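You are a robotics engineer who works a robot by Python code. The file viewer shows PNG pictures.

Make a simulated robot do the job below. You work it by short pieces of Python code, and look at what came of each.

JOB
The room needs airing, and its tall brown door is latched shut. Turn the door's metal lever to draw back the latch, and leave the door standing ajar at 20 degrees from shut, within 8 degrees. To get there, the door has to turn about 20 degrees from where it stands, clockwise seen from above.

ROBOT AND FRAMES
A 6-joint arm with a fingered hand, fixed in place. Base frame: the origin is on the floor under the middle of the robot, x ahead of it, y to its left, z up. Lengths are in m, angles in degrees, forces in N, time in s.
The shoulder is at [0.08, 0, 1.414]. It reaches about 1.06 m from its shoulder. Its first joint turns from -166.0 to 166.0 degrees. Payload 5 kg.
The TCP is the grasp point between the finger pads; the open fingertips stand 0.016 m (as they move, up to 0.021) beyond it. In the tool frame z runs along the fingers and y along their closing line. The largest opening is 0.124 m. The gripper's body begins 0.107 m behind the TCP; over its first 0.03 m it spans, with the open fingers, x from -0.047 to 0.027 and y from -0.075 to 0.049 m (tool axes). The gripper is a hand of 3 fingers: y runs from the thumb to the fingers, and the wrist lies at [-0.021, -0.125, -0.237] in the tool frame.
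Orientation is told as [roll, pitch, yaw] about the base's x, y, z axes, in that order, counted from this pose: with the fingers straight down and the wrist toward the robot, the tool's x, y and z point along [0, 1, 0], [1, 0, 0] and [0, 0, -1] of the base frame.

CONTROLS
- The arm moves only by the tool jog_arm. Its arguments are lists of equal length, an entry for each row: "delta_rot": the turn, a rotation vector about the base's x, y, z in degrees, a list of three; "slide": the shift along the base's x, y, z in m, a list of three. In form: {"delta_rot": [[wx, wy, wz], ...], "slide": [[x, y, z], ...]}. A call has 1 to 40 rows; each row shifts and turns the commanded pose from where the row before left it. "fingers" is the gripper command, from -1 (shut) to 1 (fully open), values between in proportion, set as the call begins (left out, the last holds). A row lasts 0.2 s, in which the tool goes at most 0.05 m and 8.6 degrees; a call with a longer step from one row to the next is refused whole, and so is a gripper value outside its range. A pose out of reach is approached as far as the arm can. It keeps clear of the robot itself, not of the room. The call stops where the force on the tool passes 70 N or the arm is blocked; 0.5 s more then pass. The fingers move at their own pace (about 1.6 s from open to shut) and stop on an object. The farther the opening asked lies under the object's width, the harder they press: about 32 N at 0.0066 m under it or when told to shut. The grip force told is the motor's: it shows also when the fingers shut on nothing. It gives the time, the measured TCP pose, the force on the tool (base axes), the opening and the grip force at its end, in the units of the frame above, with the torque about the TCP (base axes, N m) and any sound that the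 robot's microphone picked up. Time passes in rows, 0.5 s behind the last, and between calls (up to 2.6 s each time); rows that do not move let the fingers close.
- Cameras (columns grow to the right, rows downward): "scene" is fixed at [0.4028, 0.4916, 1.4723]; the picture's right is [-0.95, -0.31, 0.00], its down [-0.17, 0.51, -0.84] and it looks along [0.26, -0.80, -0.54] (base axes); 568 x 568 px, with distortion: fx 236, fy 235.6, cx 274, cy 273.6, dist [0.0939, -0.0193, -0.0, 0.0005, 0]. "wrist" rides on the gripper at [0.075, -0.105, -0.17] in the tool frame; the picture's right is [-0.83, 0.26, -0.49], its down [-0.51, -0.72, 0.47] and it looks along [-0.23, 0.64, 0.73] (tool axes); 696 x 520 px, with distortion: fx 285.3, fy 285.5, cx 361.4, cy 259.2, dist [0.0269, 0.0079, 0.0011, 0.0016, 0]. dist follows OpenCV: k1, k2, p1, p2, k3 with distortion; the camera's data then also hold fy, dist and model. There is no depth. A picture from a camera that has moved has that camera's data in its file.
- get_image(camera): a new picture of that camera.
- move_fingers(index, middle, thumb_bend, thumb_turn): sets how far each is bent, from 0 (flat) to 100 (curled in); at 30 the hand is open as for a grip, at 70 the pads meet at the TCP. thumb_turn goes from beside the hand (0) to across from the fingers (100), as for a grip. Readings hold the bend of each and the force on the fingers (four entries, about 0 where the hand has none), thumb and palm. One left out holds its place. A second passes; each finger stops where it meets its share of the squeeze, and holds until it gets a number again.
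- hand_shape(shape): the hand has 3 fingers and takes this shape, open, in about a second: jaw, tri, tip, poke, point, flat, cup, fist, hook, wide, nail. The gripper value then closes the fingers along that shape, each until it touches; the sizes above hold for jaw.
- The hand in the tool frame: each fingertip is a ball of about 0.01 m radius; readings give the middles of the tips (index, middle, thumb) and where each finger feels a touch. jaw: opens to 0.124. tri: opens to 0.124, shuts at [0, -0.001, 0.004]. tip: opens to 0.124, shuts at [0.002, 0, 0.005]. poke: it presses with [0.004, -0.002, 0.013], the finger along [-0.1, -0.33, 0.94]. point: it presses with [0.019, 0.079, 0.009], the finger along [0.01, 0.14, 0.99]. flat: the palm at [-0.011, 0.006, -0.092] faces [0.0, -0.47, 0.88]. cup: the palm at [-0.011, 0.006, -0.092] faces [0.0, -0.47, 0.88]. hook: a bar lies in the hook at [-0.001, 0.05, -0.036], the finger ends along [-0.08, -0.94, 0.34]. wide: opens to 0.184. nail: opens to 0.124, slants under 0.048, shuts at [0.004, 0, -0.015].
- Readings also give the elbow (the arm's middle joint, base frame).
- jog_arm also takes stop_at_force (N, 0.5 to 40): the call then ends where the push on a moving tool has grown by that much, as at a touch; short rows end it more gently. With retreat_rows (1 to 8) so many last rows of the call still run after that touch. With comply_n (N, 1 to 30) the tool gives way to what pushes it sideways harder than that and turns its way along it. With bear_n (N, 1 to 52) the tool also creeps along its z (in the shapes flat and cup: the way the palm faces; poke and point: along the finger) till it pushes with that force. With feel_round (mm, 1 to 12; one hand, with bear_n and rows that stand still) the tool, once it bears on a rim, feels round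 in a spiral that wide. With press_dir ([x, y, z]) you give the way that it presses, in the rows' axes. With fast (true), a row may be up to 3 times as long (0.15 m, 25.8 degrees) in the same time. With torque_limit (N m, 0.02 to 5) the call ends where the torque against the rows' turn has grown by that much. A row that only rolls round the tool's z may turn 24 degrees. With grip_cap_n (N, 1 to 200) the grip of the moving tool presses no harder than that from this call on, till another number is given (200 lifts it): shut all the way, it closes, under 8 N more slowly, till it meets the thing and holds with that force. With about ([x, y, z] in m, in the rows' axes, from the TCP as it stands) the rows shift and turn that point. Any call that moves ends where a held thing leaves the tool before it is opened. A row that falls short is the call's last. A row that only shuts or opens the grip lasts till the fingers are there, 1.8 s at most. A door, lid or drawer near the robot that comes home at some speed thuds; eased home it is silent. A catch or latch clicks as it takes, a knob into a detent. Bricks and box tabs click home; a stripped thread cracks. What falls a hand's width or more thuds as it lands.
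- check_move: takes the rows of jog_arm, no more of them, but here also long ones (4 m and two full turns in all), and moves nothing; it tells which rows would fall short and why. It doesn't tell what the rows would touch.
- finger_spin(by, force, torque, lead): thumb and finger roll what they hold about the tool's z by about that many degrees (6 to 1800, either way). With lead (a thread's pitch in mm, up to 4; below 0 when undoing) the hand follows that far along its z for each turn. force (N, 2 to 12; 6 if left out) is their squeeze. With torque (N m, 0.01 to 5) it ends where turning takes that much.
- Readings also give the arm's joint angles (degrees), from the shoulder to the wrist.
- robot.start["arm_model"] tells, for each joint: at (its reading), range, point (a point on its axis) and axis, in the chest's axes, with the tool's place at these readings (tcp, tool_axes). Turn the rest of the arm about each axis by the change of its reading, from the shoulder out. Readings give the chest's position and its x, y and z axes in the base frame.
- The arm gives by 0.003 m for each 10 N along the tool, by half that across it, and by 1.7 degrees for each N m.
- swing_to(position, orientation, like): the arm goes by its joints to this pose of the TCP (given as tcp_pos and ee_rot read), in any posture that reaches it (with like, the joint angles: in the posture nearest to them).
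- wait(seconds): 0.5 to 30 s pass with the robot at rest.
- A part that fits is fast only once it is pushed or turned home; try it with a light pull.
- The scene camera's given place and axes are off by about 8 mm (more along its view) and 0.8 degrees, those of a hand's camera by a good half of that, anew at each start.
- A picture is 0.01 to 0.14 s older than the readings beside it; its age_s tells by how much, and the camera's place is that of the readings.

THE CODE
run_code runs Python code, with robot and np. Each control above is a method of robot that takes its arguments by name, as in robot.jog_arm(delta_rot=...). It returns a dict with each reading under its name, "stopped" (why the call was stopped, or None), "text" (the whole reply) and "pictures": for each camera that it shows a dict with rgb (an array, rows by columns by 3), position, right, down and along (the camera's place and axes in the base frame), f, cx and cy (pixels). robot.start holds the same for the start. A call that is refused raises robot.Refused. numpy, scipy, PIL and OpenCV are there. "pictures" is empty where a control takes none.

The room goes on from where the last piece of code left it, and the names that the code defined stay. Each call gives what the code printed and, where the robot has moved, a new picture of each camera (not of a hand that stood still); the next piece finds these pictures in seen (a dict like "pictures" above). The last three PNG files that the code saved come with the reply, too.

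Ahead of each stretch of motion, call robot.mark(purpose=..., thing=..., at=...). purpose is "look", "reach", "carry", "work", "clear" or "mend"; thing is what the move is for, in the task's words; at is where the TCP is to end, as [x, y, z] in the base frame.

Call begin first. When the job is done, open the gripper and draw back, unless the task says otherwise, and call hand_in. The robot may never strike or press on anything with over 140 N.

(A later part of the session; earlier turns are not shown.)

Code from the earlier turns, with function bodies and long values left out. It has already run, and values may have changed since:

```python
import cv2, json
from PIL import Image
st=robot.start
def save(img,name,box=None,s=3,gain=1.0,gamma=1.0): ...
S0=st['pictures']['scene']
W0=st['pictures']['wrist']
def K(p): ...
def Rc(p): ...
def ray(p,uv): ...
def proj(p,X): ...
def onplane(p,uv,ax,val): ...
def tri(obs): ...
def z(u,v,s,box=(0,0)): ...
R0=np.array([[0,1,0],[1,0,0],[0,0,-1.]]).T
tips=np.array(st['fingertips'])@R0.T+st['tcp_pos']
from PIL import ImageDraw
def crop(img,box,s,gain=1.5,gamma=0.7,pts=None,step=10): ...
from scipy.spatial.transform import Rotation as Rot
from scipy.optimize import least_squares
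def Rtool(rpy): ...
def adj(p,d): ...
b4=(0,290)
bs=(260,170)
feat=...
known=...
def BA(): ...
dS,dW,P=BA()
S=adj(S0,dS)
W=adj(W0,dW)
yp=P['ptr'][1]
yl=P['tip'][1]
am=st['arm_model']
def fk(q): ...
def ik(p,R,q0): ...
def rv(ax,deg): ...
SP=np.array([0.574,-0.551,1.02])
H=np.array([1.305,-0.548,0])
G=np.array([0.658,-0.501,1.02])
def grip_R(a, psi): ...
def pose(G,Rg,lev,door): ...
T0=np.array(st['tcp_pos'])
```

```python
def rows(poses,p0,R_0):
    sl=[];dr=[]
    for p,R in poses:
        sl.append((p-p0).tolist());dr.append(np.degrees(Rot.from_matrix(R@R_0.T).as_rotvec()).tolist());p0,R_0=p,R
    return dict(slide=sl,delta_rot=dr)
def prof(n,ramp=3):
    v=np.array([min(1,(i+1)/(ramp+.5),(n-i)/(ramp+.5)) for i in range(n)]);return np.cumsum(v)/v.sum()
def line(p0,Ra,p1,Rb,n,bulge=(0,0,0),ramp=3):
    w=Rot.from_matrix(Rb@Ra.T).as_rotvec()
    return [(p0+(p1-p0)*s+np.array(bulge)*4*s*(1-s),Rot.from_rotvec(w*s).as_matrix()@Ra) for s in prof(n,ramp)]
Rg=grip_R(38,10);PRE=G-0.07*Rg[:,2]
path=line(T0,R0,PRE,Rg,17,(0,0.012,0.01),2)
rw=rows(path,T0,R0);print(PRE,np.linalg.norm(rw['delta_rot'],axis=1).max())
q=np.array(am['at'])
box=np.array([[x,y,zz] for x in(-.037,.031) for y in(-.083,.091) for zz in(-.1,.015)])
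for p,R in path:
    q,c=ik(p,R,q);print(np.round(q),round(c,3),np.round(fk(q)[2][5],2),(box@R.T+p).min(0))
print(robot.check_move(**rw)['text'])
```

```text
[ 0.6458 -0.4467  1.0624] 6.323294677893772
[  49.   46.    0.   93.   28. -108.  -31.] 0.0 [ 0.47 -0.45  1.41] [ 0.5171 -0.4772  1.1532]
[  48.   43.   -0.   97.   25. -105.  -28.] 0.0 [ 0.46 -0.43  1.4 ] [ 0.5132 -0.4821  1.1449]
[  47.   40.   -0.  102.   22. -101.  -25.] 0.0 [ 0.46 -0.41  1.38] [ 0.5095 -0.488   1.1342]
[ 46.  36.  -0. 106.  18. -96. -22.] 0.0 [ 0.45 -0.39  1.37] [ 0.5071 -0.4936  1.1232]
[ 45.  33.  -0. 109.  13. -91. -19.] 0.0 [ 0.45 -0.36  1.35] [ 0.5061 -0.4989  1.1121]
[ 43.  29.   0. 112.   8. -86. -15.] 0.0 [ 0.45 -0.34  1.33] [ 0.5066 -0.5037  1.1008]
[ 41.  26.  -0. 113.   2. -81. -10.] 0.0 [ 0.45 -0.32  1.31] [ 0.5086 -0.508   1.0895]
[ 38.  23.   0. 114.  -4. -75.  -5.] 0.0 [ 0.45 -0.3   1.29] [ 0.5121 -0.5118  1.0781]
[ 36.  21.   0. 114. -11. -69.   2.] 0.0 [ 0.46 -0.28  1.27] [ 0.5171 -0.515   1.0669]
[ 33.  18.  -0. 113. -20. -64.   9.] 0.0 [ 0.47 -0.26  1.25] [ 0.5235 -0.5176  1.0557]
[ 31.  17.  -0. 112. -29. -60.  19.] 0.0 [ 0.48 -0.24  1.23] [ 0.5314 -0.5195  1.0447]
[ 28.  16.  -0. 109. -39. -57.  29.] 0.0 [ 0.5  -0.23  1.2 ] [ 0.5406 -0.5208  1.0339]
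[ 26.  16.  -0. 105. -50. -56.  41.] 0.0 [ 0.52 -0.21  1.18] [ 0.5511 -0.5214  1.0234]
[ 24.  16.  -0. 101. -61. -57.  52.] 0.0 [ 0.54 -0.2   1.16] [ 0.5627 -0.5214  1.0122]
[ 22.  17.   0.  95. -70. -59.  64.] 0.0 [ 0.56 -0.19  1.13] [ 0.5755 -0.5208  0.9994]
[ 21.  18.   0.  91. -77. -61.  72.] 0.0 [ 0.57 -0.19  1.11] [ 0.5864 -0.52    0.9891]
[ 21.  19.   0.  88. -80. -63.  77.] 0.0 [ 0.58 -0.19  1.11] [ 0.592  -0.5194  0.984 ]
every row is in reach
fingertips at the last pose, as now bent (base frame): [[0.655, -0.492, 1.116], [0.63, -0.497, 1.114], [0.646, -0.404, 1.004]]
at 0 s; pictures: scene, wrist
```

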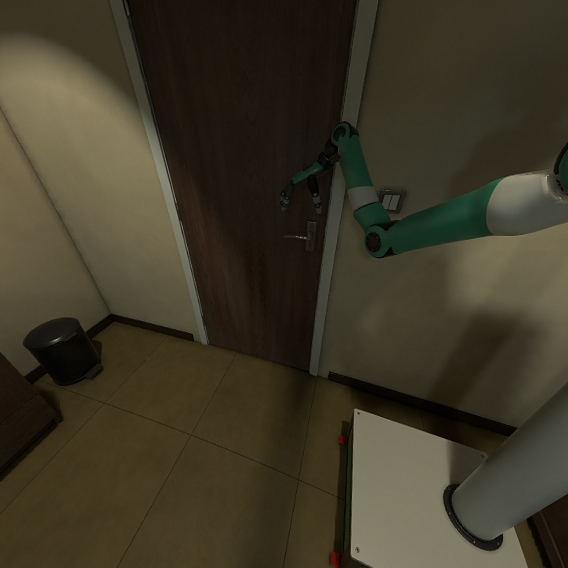

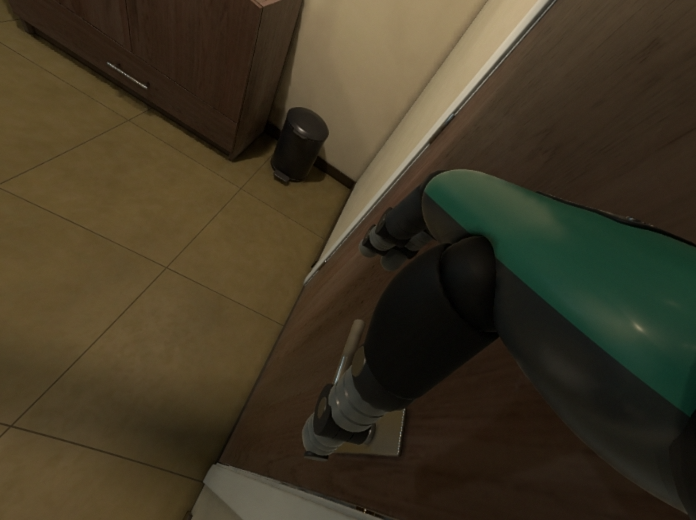

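```python
robot.mark(purpose="reach",thing="the door's metal lever",at=PRE.tolist())
r=robot.jog_arm(fingers=-0.2,**rw);print(r['text'])
cp,cR=PRE.copy(),Rg.copy()
W1=r['pictures']['wrist'];S1=r['pictures']['scene']
Wa=adj(W1,dW)
pts=np.array([[x,-0.501,1.02] for x in (0.574,0.6,0.63,0.658,0.69)]+[[0.5953,-0.5509,1.0823],[0.5522,-0.5509,1.0823],[0.5925,-0.5509,0.933],[0.554,-0.5509,0.9348],SP])
tips1=np.array(r['fingertips'])@Rtool(r['ee_rot']).T+r['tcp_pos']
crop(W1['rgb'],(220,200,520,500),4,1.5,pts=proj(Wa,np.r_[pts,tips1]),step=20).save('a.png')
crop(S1['rgb'],(260,180,360,280),10,2.0).save('b.png')
```

```text
time_s: 3.9
tcp_pos: [0.6451, -0.4457, 1.0621]
ee_rot: [9.9, -52.3, -90.1]
ft_force: [0.4, -1.0, -0.4]
torque: [0.0, -0.02, 0.01]
gripper_width: 0.0491
grip_force: 0.0
shape: jaw
bend: [54.0, 54.0, 54.0, 100.0]
finger forces: [0.1, 0.1, 0.0, 0.0, 0.0, 0.1]
fingertips: [[0.0076, 0.0342, 0.0051], [-0.016, 0.0347, 0.0055], [-0.0001, -0.0361, 0.0041]]
joint angles: [20.4, 19.2, 0.0, 87.8, -80.6, -63.1, 76.7]
elbow: [0.2438, -0.0622, 1.0359]
joints allow a turn about the tool's z of: [110.0, -230.0]
chest position: [0.0002, -0.0004, 1.4133]
chest axes: [[1.0, 0.0, 0.0], [0.0, 1.0, 0.0], [0.0, 0.0, 1.0]]
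Traceback (most recent call last):
  File "code7", line 4, in <module>
    W1=r['pictures']['wrist'];S1=r['pictures']['scene']
       ~~~~~~~~~~~~~^^^^^^^^^
KeyError: 'wrist'
at 4 s; pictures: scene, wrist
```

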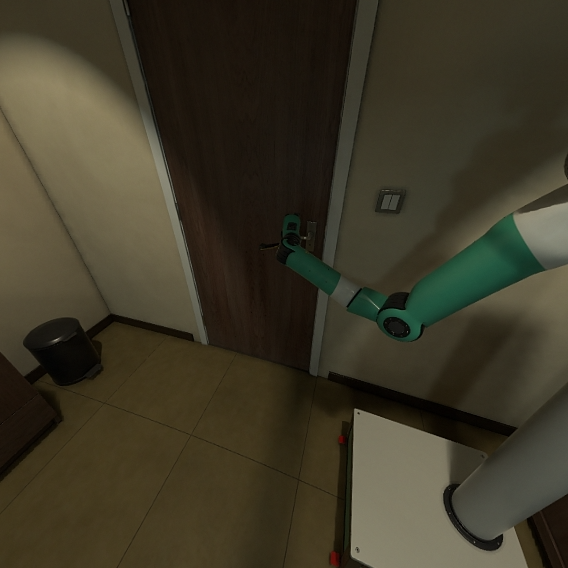

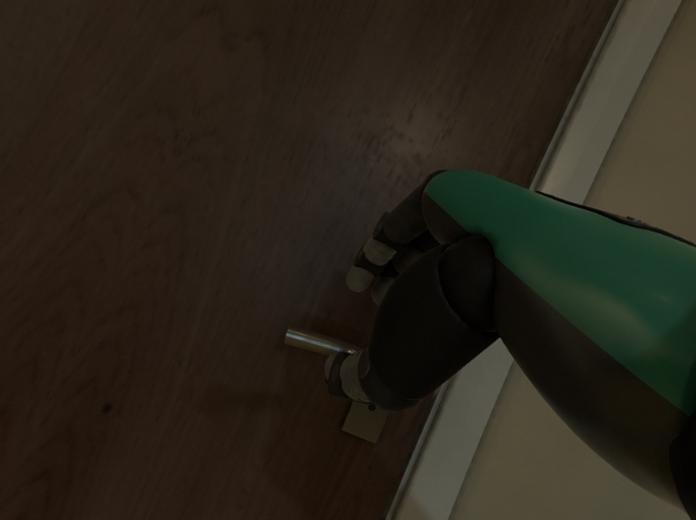

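```python
W1=seen['wrist'];S1=seen['scene']
Wa=adj(W1,dW)
pts=np.array([[x,-0.501,1.02] for x in (0.574,0.6,0.63,0.658,0.69)]+[[0.5953,-0.5509,1.0823],[0.5522,-0.5509,1.0823],[0.5925,-0.5509,0.933],[0.554,-0.5509,0.9348],SP])
tips1=np.array(r['fingertips'])@Rtool(r['ee_rot']).T+r['tcp_pos']
crop(W1['rgb'],(260,240,440,460),6,2.5,pts=proj(Wa,np.r_[pts,tips1]),step=10).save('a.png')
print(proj(Wa,np.r_[pts,tips1]))
print((W1['position']-r['tcp_pos'])@Rtool(r['ee_rot']),(W0['position']-T0)@R0)
print(Rtool(r['ee_rot']).T@Rc(W1),R0.T@Rc(W0))
```

```text
[[399.3742 378.3724]
 [374.1505 367.5308]
 [344.486  354.8549]
 [316.1845 342.8341]
 [283.0115 328.8342]
 [394.2406 299.2941]
 [428.6152 314.9873]
 [339.6679 427.7255]
 [372.5415 439.1455]
 [388.2019 358.9595]
 [355.096  279.826 ]
 [378.9671 293.6452]
 [335.7252 369.0843]]
[ 0.0735 -0.1056 -0.17  ] [ 0.0768 -0.1063 -0.1688]
[[-0.8308 -0.5069 -0.2297]
 [ 0.2641 -0.7224  0.6391]
 [-0.4899  0.4704  0.734 ]] [[-0.8304 -0.5063 -0.2326]
 [ 0.2603 -0.7217  0.6414]
 [-0.4926  0.472   0.7312]]
at 4 s; pictures: a.png
```

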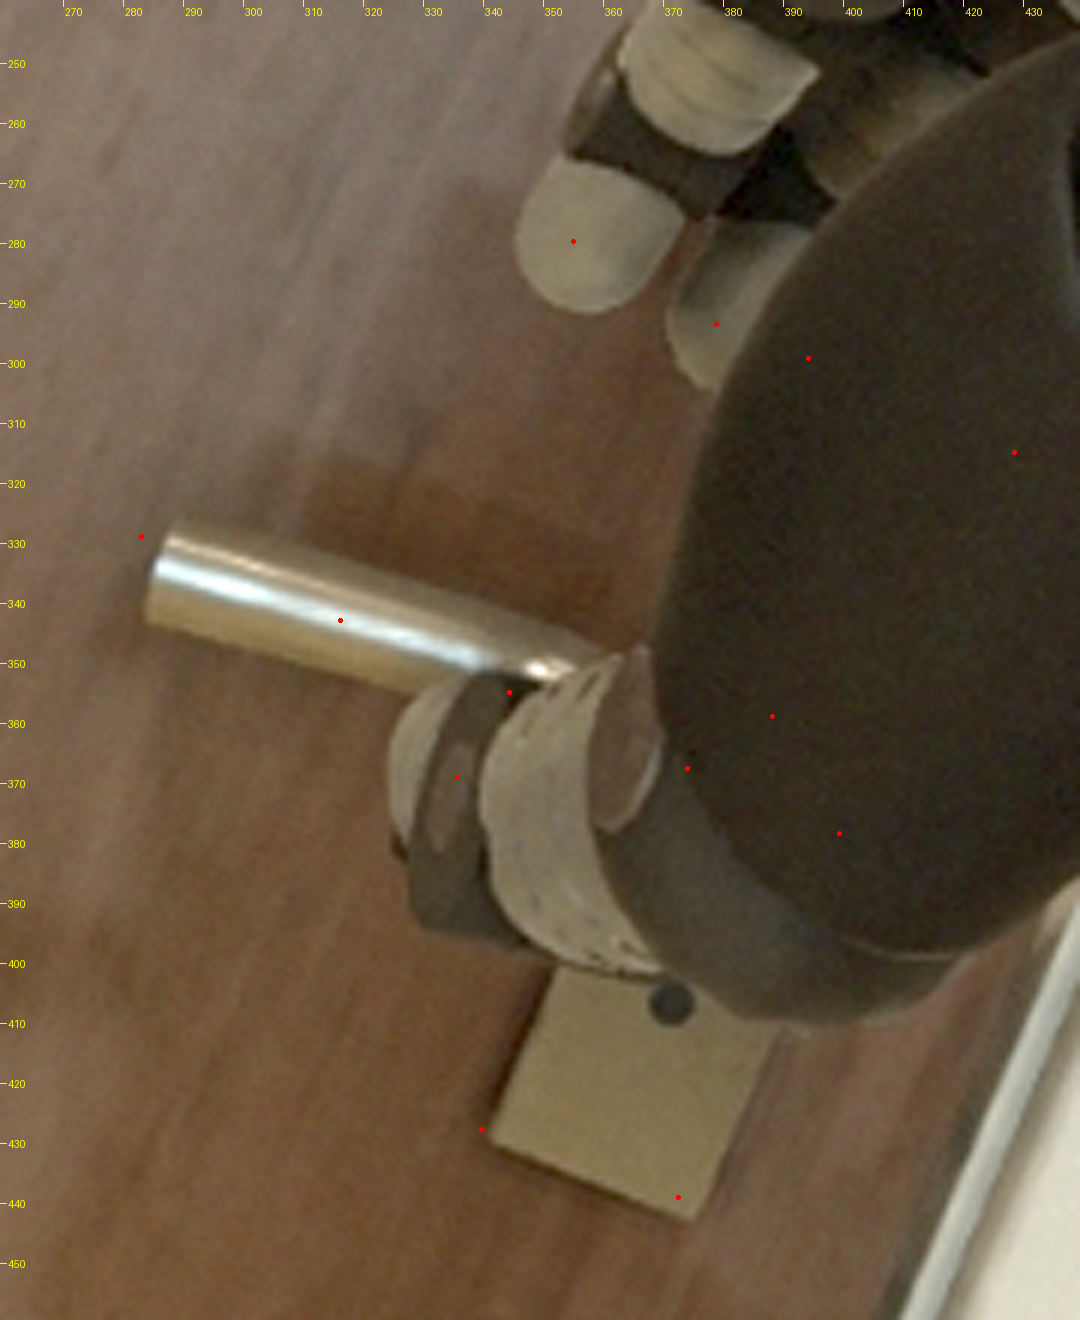

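```python
MR=Rot.from_matrix([Rtool(r['ee_rot']).T@Rc(W1),R0.T@Rc(W0)]).mean().as_matrix()
def nom(p,tp,R):
    q=dict(p);q['position']=np.array(tp)+R@np.array([.075,-.105,-.17]);q['right'],q['down'],q['along']=(R@MR).T;return q
W0n=nom(W0,T0,R0);W1n=nom(W1,r['tcp_pos'],Rtool(r['ee_rot']))
for n in feat: feat[n]=[(c,W0n if p is W0 else p,uv) for c,p,uv in feat[n]]
known=[(c,W0n if p is W0 else p,X,uv,s) for c,p,X,uv,s in known]
feat['tip'].append(('W',W1n,(287,335)))
feat['bl']=[('S',S0,z(457,805,10,bs)),('W',W1n,(341,429.5))]
feat['br']=[('S',S0,z(535,812,10,bs)),('W',W1n,(375,443))]
feat['key']=[('S',S0,z(500,747,10,bs)),('W',W1n,(371.3,406.7))]
feat['bend']=[('S',S0,z(355,665,10,bs)),('W',W1n,(343,351)),('W',W0n,z(410,400,6,(280,290)))]
known+=[('W',W1n,tips1[0],(357,280),1.5),('W',W1n,tips1[1],(381.5,293),2)]
dS,dW,P=BA()
S=adj(S0,dS);W=adj(W0n,dW);Wa=adj(W1n,dW)
# bar axis: intersect the planes seen from the two wrist views
def pl(p,a,b):
    o,d1=ray(p,a);_,d2=ray(p,b);n=np.cross(d1,d2);return n/np.linalg.norm(n),o
n1,o1=pl(Wa,(287,335),(330,346.8));n0,o0=pl(W,z(475,195,6,(280,290)),z(412,390,6,(280,290)))
for x in (0.63,0.645,0.66,0.675,0.69):
    print(np.linalg.solve(np.array([n0,n1,[1,0,0]]),[n0@o0,n1@o1,x]))
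print('dia',np.linalg.norm(ray(Wa,(300,347.5))[1]-ray(Wa,(305,330))[1])*np.linalg.norm(Wa['position']-[0.675,-0.5,1.018]))
yp=np.mean([P[k][1] for k in('ptr','bl','br')])
for n,uv in dict(tl=(472,513),tr=(566,522),rose=(505,645)).items(): print(n,onplane(S,z(*uv,10,bs),1,yp))
print('door bottom',onplane(S,z(835,215,4,b4),2,.008),onplane(S,z(1235,324,4,b4),2,.008),onplane(W,z(610,572,2),2,.008),onplane(W,z(437,925,2),2,.008))
```

```text
cost 6.6768562704964545 S [-0.0038 -0.0018 -0.0039] [-0.3998 -0.2952  0.4474] W [ 0.009  -0.0018  0.003 ] [-0.1877  0.007   0.2336]
f1 [ 1.0558  0.024  -0.    ] [0.0082 0.0067 0.001 ]
f2 [ 0.4522  0.025  -0.    ] [0.0071 0.0062 0.001 ]
f3 [1.6607 0.0224 0.    ] [0.012  0.0084 0.001 ]
f4 [ 2.2128 -0.5319 -0.    ] [0.0171 0.0119 0.001 ]
f5 [ 0.4515 -0.5338  0.0001] [0.006  0.0061 0.001 ]
tip [ 0.6885 -0.5     1.0165] [0.001  0.0019 0.0014]
ptr [ 0.5514 -0.5509  1.0809] [0.0014 0.0033 0.0037]
bl [ 0.5925 -0.5561  0.9278] [0.002  0.0068 0.0041]
br [ 0.553  -0.5516  0.9305] [0.0023 0.0056 0.0035]
key [ 0.5728 -0.5519  0.9642] [0.0021 0.006  0.003 ]
bend [ 0.6363 -0.498   1.0227] [0.0009 0.0016 0.0013]
[-0.5 -0.2 -0.3 -0.5 -0.4  0.6  1.8 -0.4  0.6 -0.4  0.   0.5 -0.1 -0.1
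 -0.1  0.1 -0.   0.2 -0.1 -0.1 -0.2 -0.  -0.1  0.1  0.1  0.2  0.   0.2
 -0.1 -0.2 -0.5 -0.  -0.3  0.4  0.3  0.3  0.1  0.7 -0.  -0.7  0.7 -0.6
 -0.7 -0.  -0.  -0.   0.   0.  -0.1 -0.   0.  -0.1  0.5  0.1 -0.2 -0.
  0.   0.  -0.  -0.8 -0.1  0.1 -0.  -0.1  0.4  0.1 -0.1  0.5  0.   0.3
 -1.2 -0.2  0.2  0.2 -0.7  0.9  0.4  0.3  0.6]
[ 0.63   -0.497   1.0243]
[ 0.645  -0.4982  1.022 ]
[ 0.66   -0.4993  1.0198]
[ 0.675  -0.5004  1.0176]
[ 0.69   -0.5015  1.0154]
dia 0.01535136968209512
tl [ 0.595  -0.5529  1.08  ]
tr [ 0.5516 -0.5529  1.0802]
rose [ 0.5747 -0.5529  1.0171]
door bottom [ 1.2999 -0.543   0.008 ] [ 0.5132 -0.5461  0.008 ] [ 1.2964 -0.5447  0.008 ] [ 0.5103 -0.5473  0.008 ]
at 4 s; pictures: none, as the robot has not moved
```

```python
SP=np.array([0.573,-0.552,1.019]);H=np.array([1.299,-0.543,0])
Rg=rv([0,1,0],4)@grip_R(38,11)
BAR=np.array([0.660,-0.4993,1.020]);G=BAR+0.005*Rg[:,2]
q=np.array(r['joint angles'])
for lev,door in [(0,0),(45,0),(45,4),(0,8),(0,20),(0,22)]:
    p,R=pose(G,Rg,lev,door);q,c=ik(p,R,q);print('   ',lev,door,np.round(q),round(c,3))
print('tips at grasp',np.array(r['fingertips'])@Rg.T+G)
rw=rows(line(cp,cR,G,Rg,6,ramp=2),cp,cR)
robot.mark(purpose="reach",thing="the door's metal lever",at=G.tolist())
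r=robot.jog_arm(**rw);print(r['text']);cp,cR=G.copy(),Rg.copy()
if r['stopped'] is None and np.linalg.norm(r['ft_force'])<4:
    r=robot.jog_arm(slide=[[0,0,0]],delta_rot=[[0,0,0]],fingers=-1);print(r['text'])
```

```text
0 0 [ 25.  24.  -0.  75. -83. -56.  82.] 0.0
    45 0 [ 24.  27.  -0.  64. -81. -61.  43.] 0.0
    45 4 [ 19.  28.   0.  63. -82. -69.  44.] 0.0
    0 8 [ 15.  26.  -0.  72. -87. -75.  85.] 0.0
    0 20 [  2.  40.   0.  48. -88. -99.  96.] 0.0
    0 22 [   0.   44.    0.   39.  -87. -103.  100.] 0.0
tips at grasp [[ 0.6709 -0.527   1.041 ]
 [ 0.6477 -0.5312  1.04  ]
 [ 0.6593 -0.4841  0.986 ]]
time_s: 5.5
tcp_pos: [0.6586, -0.5038, 1.0164]
ee_rot: [4.9, -52.0, -85.3]
ft_force: [-0.3, 0.3, 0.1]
torque: [0.01, -0.01, -0.02]
gripper_width: 0.0491
grip_force: 0.0
shape: jaw
bend: [54.0, 54.0, 54.0, 100.0]
finger forces: [0.0, 0.0, 0.0, 0.0, 0.0, 0.1]
fingertips: [[0.0076, 0.0342, 0.0051], [-0.016, 0.0347, 0.0055], [-0.0001, -0.0361, 0.0041]]
joint angles: [25.5, 23.6, 0.0, 74.8, -83.2, -56.5, 82.4]
elbow: [0.2634, -0.0903, 1.0474]
joints allow a turn about the tool's z of: [100.0, -230.0]
chest position: [0.0002, -0.0005, 1.4133]
chest axes: [[1.0, 0.0, 0.0], [0.0, 1.0, 0.0001], [0.0, -0.0001, 1.0]]
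time_s: 7.8
tcp_pos: [0.6592, -0.5035, 1.0123]
ee_rot: [4.9, -51.7, -85.2]
ft_force: [0.1, -3.2, -2.5]
mean force: [0.05, -0.38, -0.25]
torque: [-0.05, -0.06, -0.04]
gripper_width: 0.0068
grip_force: 32.4
shape: jaw
bend: [68.0, 71.0, 68.0, 100.0]
finger forces: [15.2, 4.1, 0.0, 0.0, 21.5, 0.1]
fingertips: [[0.0078, 0.0142, 0.0037], [-0.015, 0.0058, 0.0028], [0.0011, -0.0085, 0.0015]]
touch: [[0.0087, 0.0097, -0.0012], [-0.0127, 0.0081, -0.006], [0.0021, -0.004, -0.0032]]
joint angles: [25.5, 23.5, 0.0, 74.4, -83.3, -56.4, 82.8]
elbow: [0.2621, -0.0871, 1.0491]
joints allow a turn about the tool's z of: [100.0, -230.0]
chest position: [0.0005, -0.0008, 1.4133]
chest axes: [[1.0, 0.0, -0.0003], [0.0, 1.0, 0.0003], [0.0003, -0.0003, 1.0]]
at 8 s; pictures: scene, wrist
```

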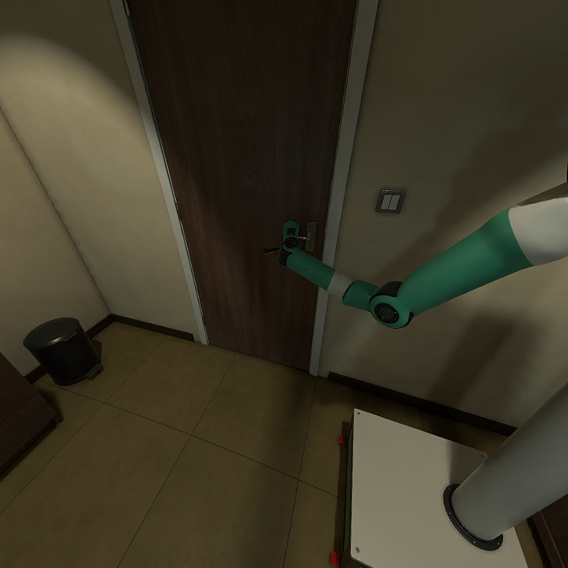

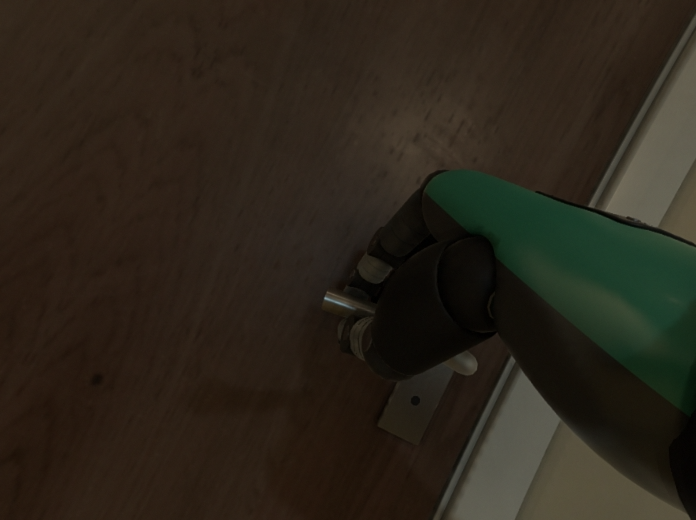

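```python
W2=seen['wrist'];r2=r
angs=np.arange(1,16)*3.0
path=[pose(G,Rg,a,0) for a in angs]
robot.mark(purpose="work",thing="the door's metal lever",at=path[-1][0].tolist())
r=robot.jog_arm(stop_at_force=20,**rows(path,cp,cR));print(r['text'])
def lev_of(r): return np.degrees(Rot.from_matrix(Rtool(r['ee_rot'])@Rg.T).as_rotvec())
print(lev_of(r))
W3=robot.get_image(camera='wrist')['pictures']['wrist']
crop(W2['rgb'],(280,220,560,500),4,2.5,step=20).save('a.png')
crop(W3['rgb'],(280,220,560,500),4,2.5,step=20).save('b.png')
```

```text
time_s: 10.7
tcp_pos: [0.6413, -0.5117, 0.9738]
ee_rot: [-36.5, -41.1, -55.7]
ft_force: [0.4, -4.6, 2.1]
torque: [-0.02, -0.23, -0.19]
gripper_width: 0.003
grip_force: 32.6
shape: jaw
bend: [71.0, 72.0, 72.0, 100.0]
finger forces: [12.8, 0.1, 0.0, 0.0, 23.8, 0.0]
fingertips: [[0.0114, 0.01, 0.0022], [-0.0149, 0.0035, 0.002], [0.0007, -0.001, -0.0003]]
touch: [[0.0138, 0.0152, -0.0148], -, [0.001, 0.002, -0.0063]]
joint angles: [25.3, 27.0, 0.0, 66.7, -82.0, -59.6, 56.0]
elbow: [0.2827, -0.0945, 1.064]
joints allow a turn about the tool's z of: [40.0, -150.0]
chest position: [0.0001, -0.0006, 1.4133]
chest axes: [[1.0, 0.0, 0.0001], [0.0, 1.0, 0.0002], [-0.0001, -0.0002, 1.0]]
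stopped in row 12: the force on the tool changed by as much as was asked; the commanded pose now lies on the row's line, as far along as the tool got
[ 0.1182 29.7523 -1.2451]
at 11 s; pictures: scene, wrist, a.png, b.png
```

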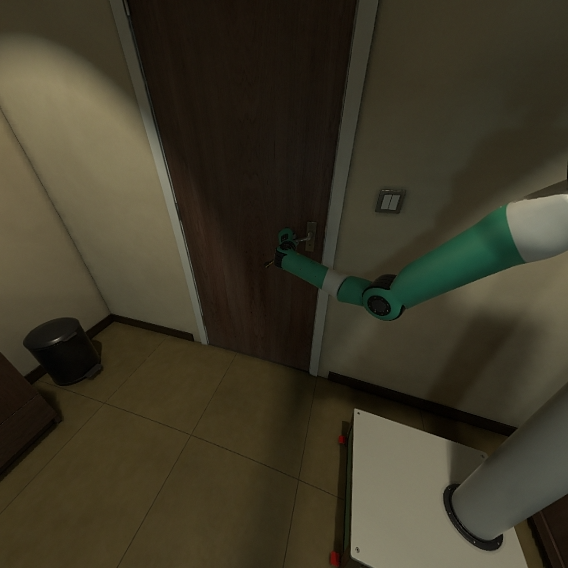

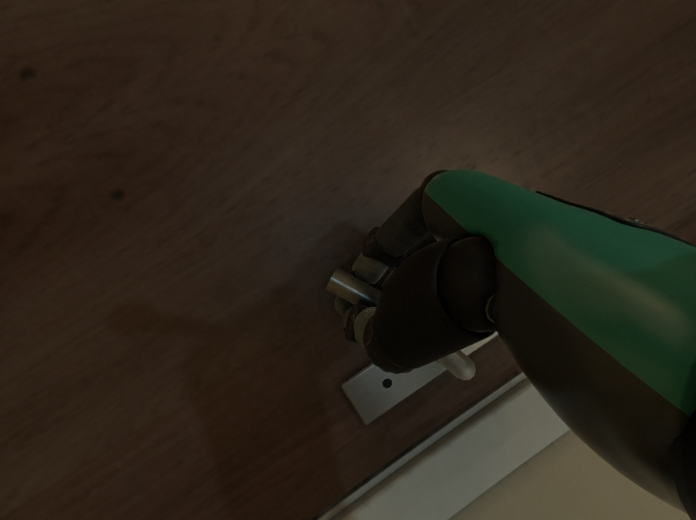

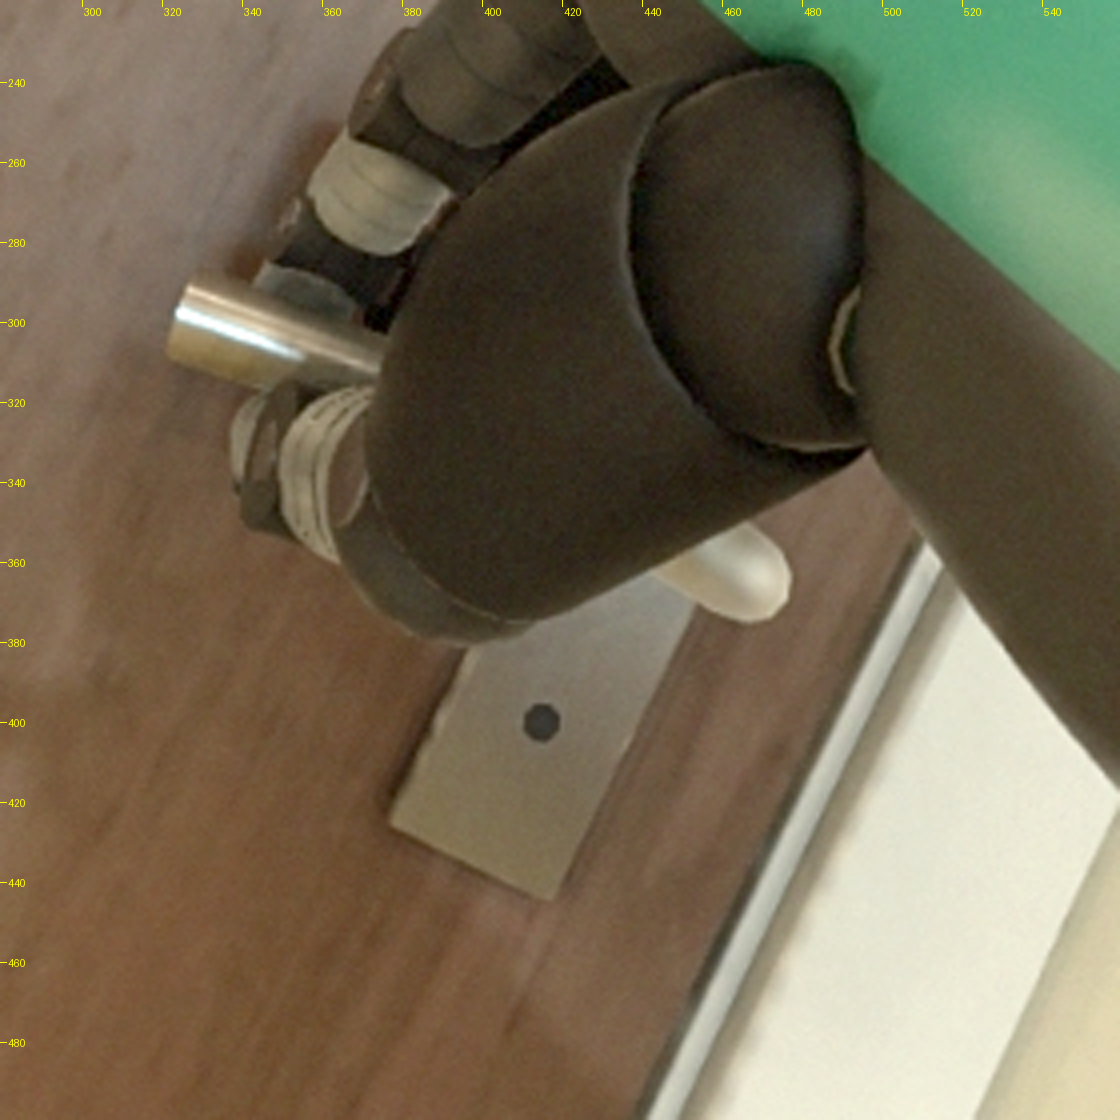

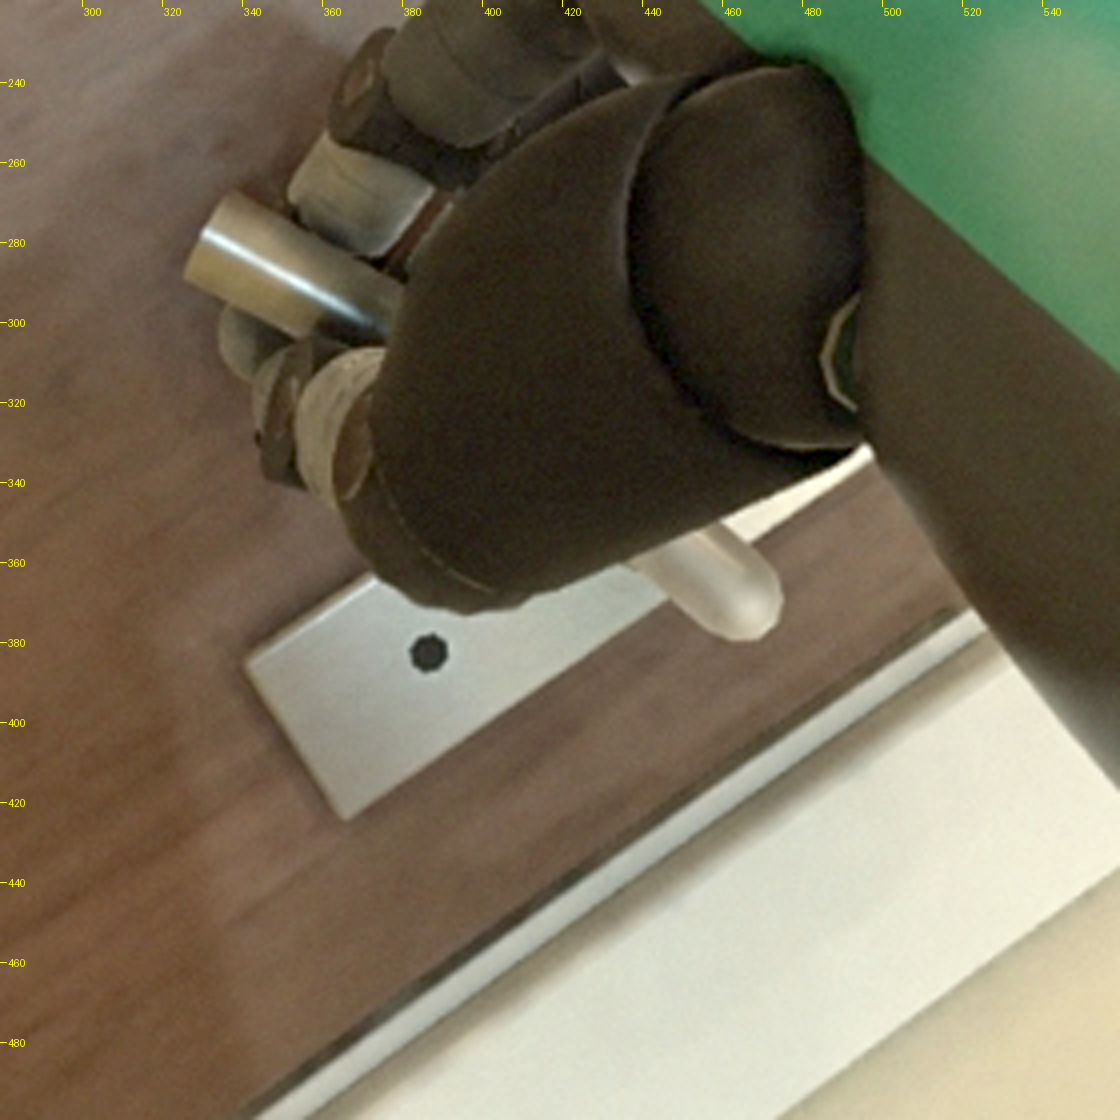

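```python
r3=r
W2n=nom(W2,r2['tcp_pos'],Rtool(r2['ee_rot']));W3n=nom(W3,r3['tcp_pos'],Rtool(r3['ee_rot']))
feat['bl']+=[('W',W2n,(376.5,425)),('W',W3n,(340.5,385.5))]
feat['br']+=[('W',W2n,(417,444.5)),('W',W3n,(365.5,424.5))]
feat['key']+=[('W',W2n,(414.7,400)),('W',W3n,(386.5,382.7))]
dS,dW,P=BA()
def levang(Wn,uv,y):
    X=onplane(adj(Wn,dW),uv,1,y);d=X-SP;return X,np.hypot(d[0],d[2]),np.degrees(np.arctan2(-d[2],d[0]))
y=P['tip'][1]
print(levang(W1n,(287,335),y),levang(W2n,(324.5,299),y),levang(W3n,(331.5,278),y),sep='\n')
print('knee',onplane(adj(W2n,dW),(466,364),1,-0.498),onplane(adj(W3n,dW),(464,369),1,-0.498))
R3=Rtool(r3['ee_rot']);print(np.array(r3['fingertips'])@R3.T+r3['tcp_pos'])
print(pose(G,Rg,30,0)[0],pose(G,Rg,33,0)[0])
crop(seen['scene']['rgb'],(260,200,340,280),12,2.2).save('a.png')
```

```text
cost 9.592536736635125 S [-0.0054 -0.0003 -0.0005] [-0.3306 -0.1187  0.2029] W [ 0.0092 -0.0029  0.0038] [-0.4155 -0.0164 -0.0457]
f1 [ 1.049   0.0196 -0.    ] [0.0071 0.006  0.001 ]
f2 [ 0.447   0.0198 -0.    ] [0.0063 0.0052 0.001 ]
f3 [ 1.6498  0.0187 -0.    ] [0.0103 0.0079 0.001 ]
f4 [ 2.198  -0.5324 -0.    ] [0.0145 0.0114 0.001 ]
f5 [ 0.4468 -0.5391  0.0001] [0.0049 0.0053 0.001 ]
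tip [ 0.688  -0.5006  1.0164] [0.0009 0.0018 0.0014]
ptr [ 0.5519 -0.5521  1.0807] [0.0013 0.0032 0.0037]
bl [ 0.5916 -0.5526  0.9295] [0.0013 0.0032 0.0014]
br [ 0.5511 -0.5516  0.9301] [0.0015 0.003  0.0013]
key [ 0.5713 -0.5513  0.9643] [0.0013 0.003  0.001 ]
bend [ 0.6358 -0.4986  1.0229] [0.0009 0.0015 0.0013]
[-0.7 -0.  -0.  -0.4 -0.1  0.3  1.8 -0.6  0.8 -0.8 -0.  -0.1  0.  -0.2
 -0.2 -0.1 -0.   0.4 -0.1 -0.  -0.4 -0.  -0.  -0.  -0.   0.1 -0.   0.2
 -0.2 -0.3 -0.4 -0.  -0.3  0.4  0.3  0.3  0.1  0.6 -0.2 -0.9  0.9 -0.7
 -0.7 -0.3 -0.1 -0.   0.1 -0.4  0.1  0.6  0.5  0.2 -0.3 -0.3 -0.4  0.2
  1.   0.5  0.6 -0.3 -0.2  0.3 -0.6  0.2  0.4  0.5  0.6 -0.2 -0.2  0.
 -0.5 -0.9 -0.3 -0.1 -0.1 -0.3  0.6  0.  -0.1  0.5  0.1 -0.1 -1.  -0.2
 -0.2  0.3 -0.8  0.7  0.6  0.2  0.8]
(array([ 0.6872, -0.5006,  1.016 ]), np.float64(0.11421622848301563), np.float64(1.4800793467502626))
(array([ 0.6873, -0.5006,  1.0154]), np.float64(0.11437806250881881), np.float64(1.827723712634721))
(array([ 0.6778, -0.5006,  0.9748]), np.float64(0.11374515127656264), np.float64(22.892074465111513))
knee [ 0.5753 -0.498   1.0207] [ 0.5748 -0.498   1.0186]
[[ 0.6552 -0.5181  0.9739]
 [ 0.6292 -0.5174  0.9816]
 [ 0.6416 -0.5108  0.973 ]]
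[ 0.6479 -0.5032  0.9733] [ 0.6455 -0.5032  0.9695]
at 11 s; pictures: a.png
```

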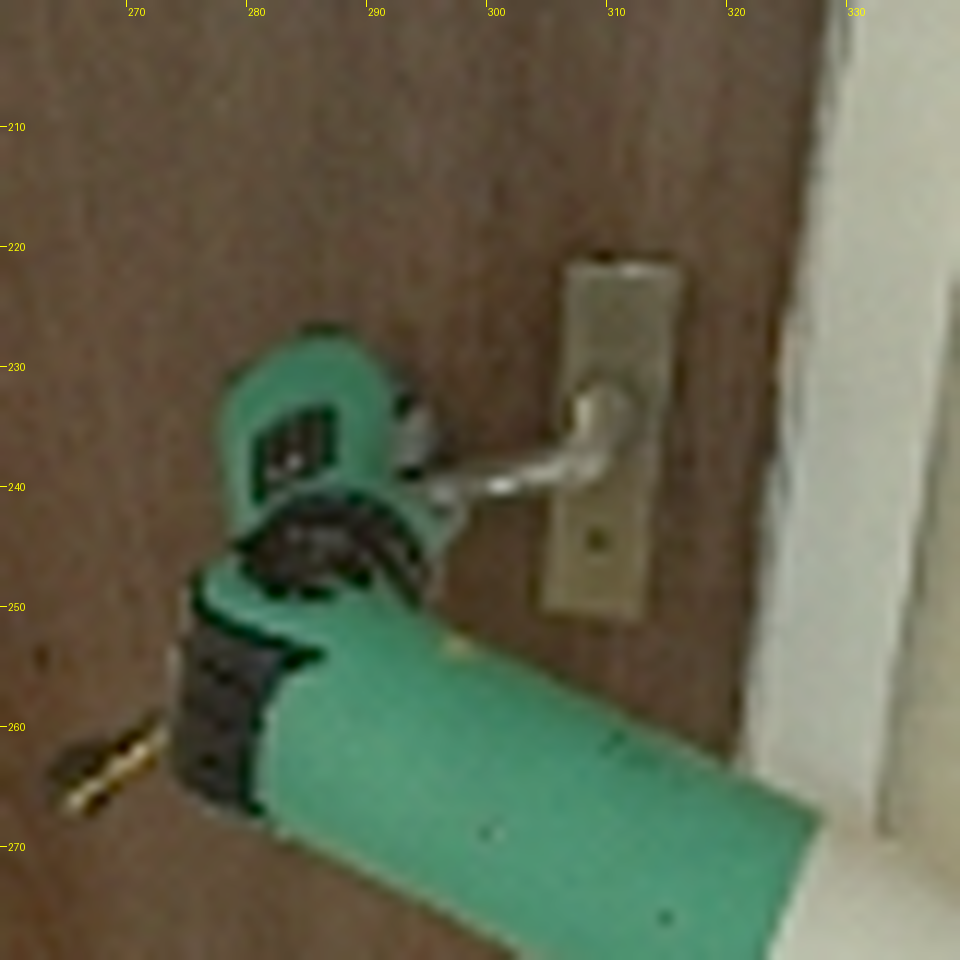

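```python
SP=np.array([0.572,-0.552,1.019])
p3=np.array(r3['tcp_pos']);ct=np.array([0.008,0.007,-0.017]);C3=p3+R3@ct;print('bar in hand',C3)
def turn(C,R,d,k):
    Cn=SP+rv([0,1,0],d)@(C-SP);Rn=rv([0,1,0],d*k)@R;return Cn-Rn@ct,Rn
path=[turn(C3,R3,d,0.8) for d in np.arange(1,11)*2.7]
robot.mark(purpose="work",thing="the door's metal lever",at=path[-1][0].tolist())
r=robot.jog_arm(stop_at_force=18,**rows(path,p3,R3));print(r['text']);print(lev_of(r))
r4=r;W4=robot.get_image(camera='wrist')['pictures']['wrist'];W4n=nom(W4,r['tcp_pos'],Rtool(r['ee_rot']))
crop(W4['rgb'],(280,220,560,500),4,2.5,step=20).save('b.png')
for p,_ in path: print(p)
```

```text
bar in hand [ 0.6546 -0.5019  0.9851]
time_s: 12.4
tcp_pos: [0.6318, -0.5108, 0.9627]
ee_rot: [-46.7, -35.0, -49.4]
ft_force: [-0.1, 1.0, 2.5]
torque: [0.02, -0.14, -0.05]
gripper_width: 0.0
grip_force: 32.1
shape: jaw
bend: [70.0, 72.0, 74.0, 100.0]
finger forces: [2.6, 2.4, 0.1, 0.0, 0.0, 0.0]
fingertips: [[0.0041, 0.0109, 0.0041], [-0.0155, 0.0014, 0.0016], [-0.0023, 0.0, -0.0017]]
touch: [[0.0129, 0.0243, -0.0518], [-0.0182, 0.0268, 0.0015], -]
joint angles: [25.0, 27.3, 0.0, 64.8, -81.9, -60.6, 47.3]
elbow: [0.2838, -0.0954, 1.0623]
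joints allow a turn about the tool's z of: [40.0, -140.0]
chest position: [0.0002, -0.0002, 1.4133]
chest axes: [[1.0, 0.0, 0.0], [0.0, 1.0, -0.0002], [0.0, 0.0002, 1.0]]
stopped in row 6: the held thing left the tool; the commanded pose is now the measured one
[-0.0456 39.8252 -1.2826]
[ 0.6392 -0.5117  0.9705]
[ 0.6369 -0.5117  0.9672]
[ 0.6345 -0.5117  0.9641]
[ 0.6319 -0.5117  0.961 ]
[ 0.6292 -0.5117  0.9581]
[ 0.6264 -0.5117  0.9554]
[ 0.6234 -0.5117  0.9527]
[ 0.6203 -0.5117  0.9502]
[ 0.617  -0.5117  0.9479]
[ 0.6137 -0.5117  0.9457]
at 13 s; pictures: scene, wrist, b.png
```

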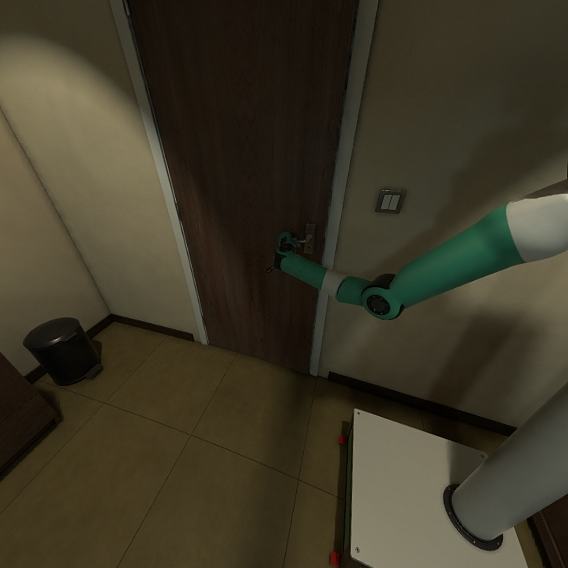

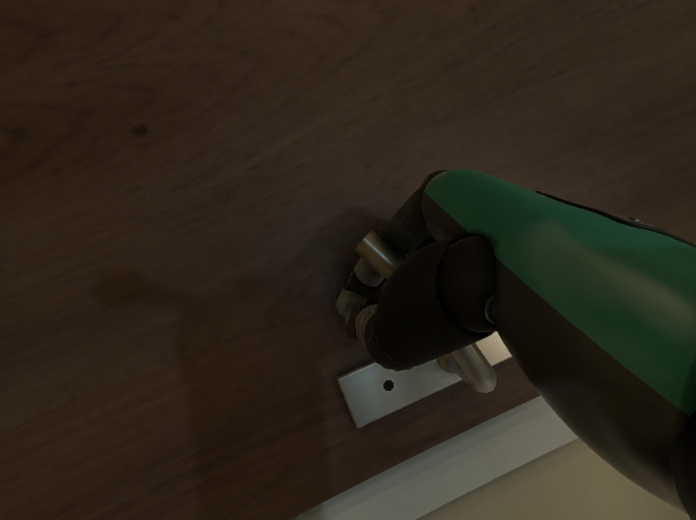

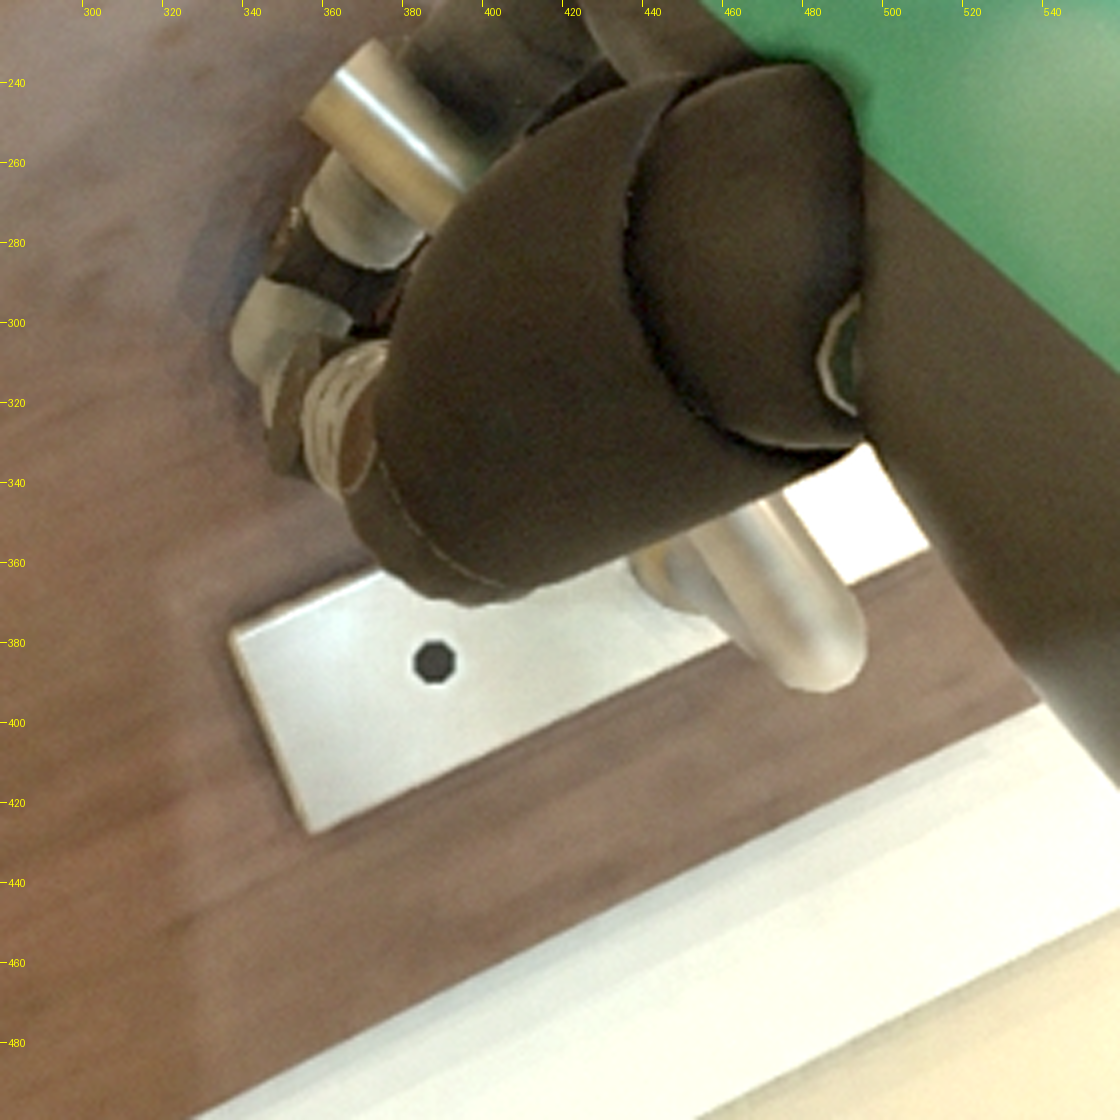

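```python
def door_pt(X,a): return H+rv([0,0,1],-a)@(X-H)
def fit_door(Wn,obs):
    Wc=adj(Wn,dW)
    s=least_squares(lambda a:np.concatenate([proj(Wc,door_pt(P[k],a[0]))[0]-uv for k,uv in obs.items()]),[1.]);return s.x[0],s.fun
print(fit_door(W3n,dict(bl=(340.5,385.5),br=(365.5,424.5),key=(386.5,382.7))))
da,res=fit_door(W4n,dict(bl=(337,378),br=(357,428),key=(388,385)));print(da,res)
def fit_lev(Wn,uv,da):
    Wc=adj(Wn,dW);s=least_squares(lambda a:proj(Wc,door_pt(SP+rv([0,1,0],a[0])@(P['tip']-SP),da))[0]-uv,[20.]);return s.x[0],s.fun
print(fit_lev(W4n,(364.5,239),da))
R4=Rtool(r4['ee_rot']);p4=np.array(r4['tcp_pos'])
print('touch',[p4+R4@np.array(t) for t in r4['touch'][:2]])
print('door face at x=.63',door_pt(np.array([.63,-.556,1]),da))
la=fit_lev(W4n,(364.5,239),da)[0]
for X in (P['tip'],np.array([.66,-.4993,1.02]),P['bend'],np.array([.6,-.498,1.021])):
    print((door_pt(SP+rv([0,1,0],la)@(X-SP),da)-p4)@R4)
crop(seen['scene']['rgb'],(180,190,360,390),6,2.2).save('a.png')
crop(S0['rgb'],(180,190,360,390),6,2.2).save('b.png')
```

```text
(np.float64(0.056868357303219694), array([-0.3115,  0.0328,  0.3615, -0.0405,  0.2128, -0.1465]))
1.9798977174514256 [-1.8177  1.0471 -1.3241 -0.0998 -1.7421  0.1701]
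(np.float64(15.797984528914188), array([-0.8172, -1.0041]))
touch [array([ 0.6703, -0.4842,  0.998 ]), array([ 0.6312, -0.531 ,  0.9881])]
door face at x=.63 [ 0.63   -0.5329  1.    ]
[ 0.0328  0.0214 -0.0525]
[ 0.0059  0.0126 -0.0527]
[-0.0172  0.0051 -0.0525]
[-0.0494 -0.0101 -0.048 ]
at 13 s; pictures: a.png, b.png
```

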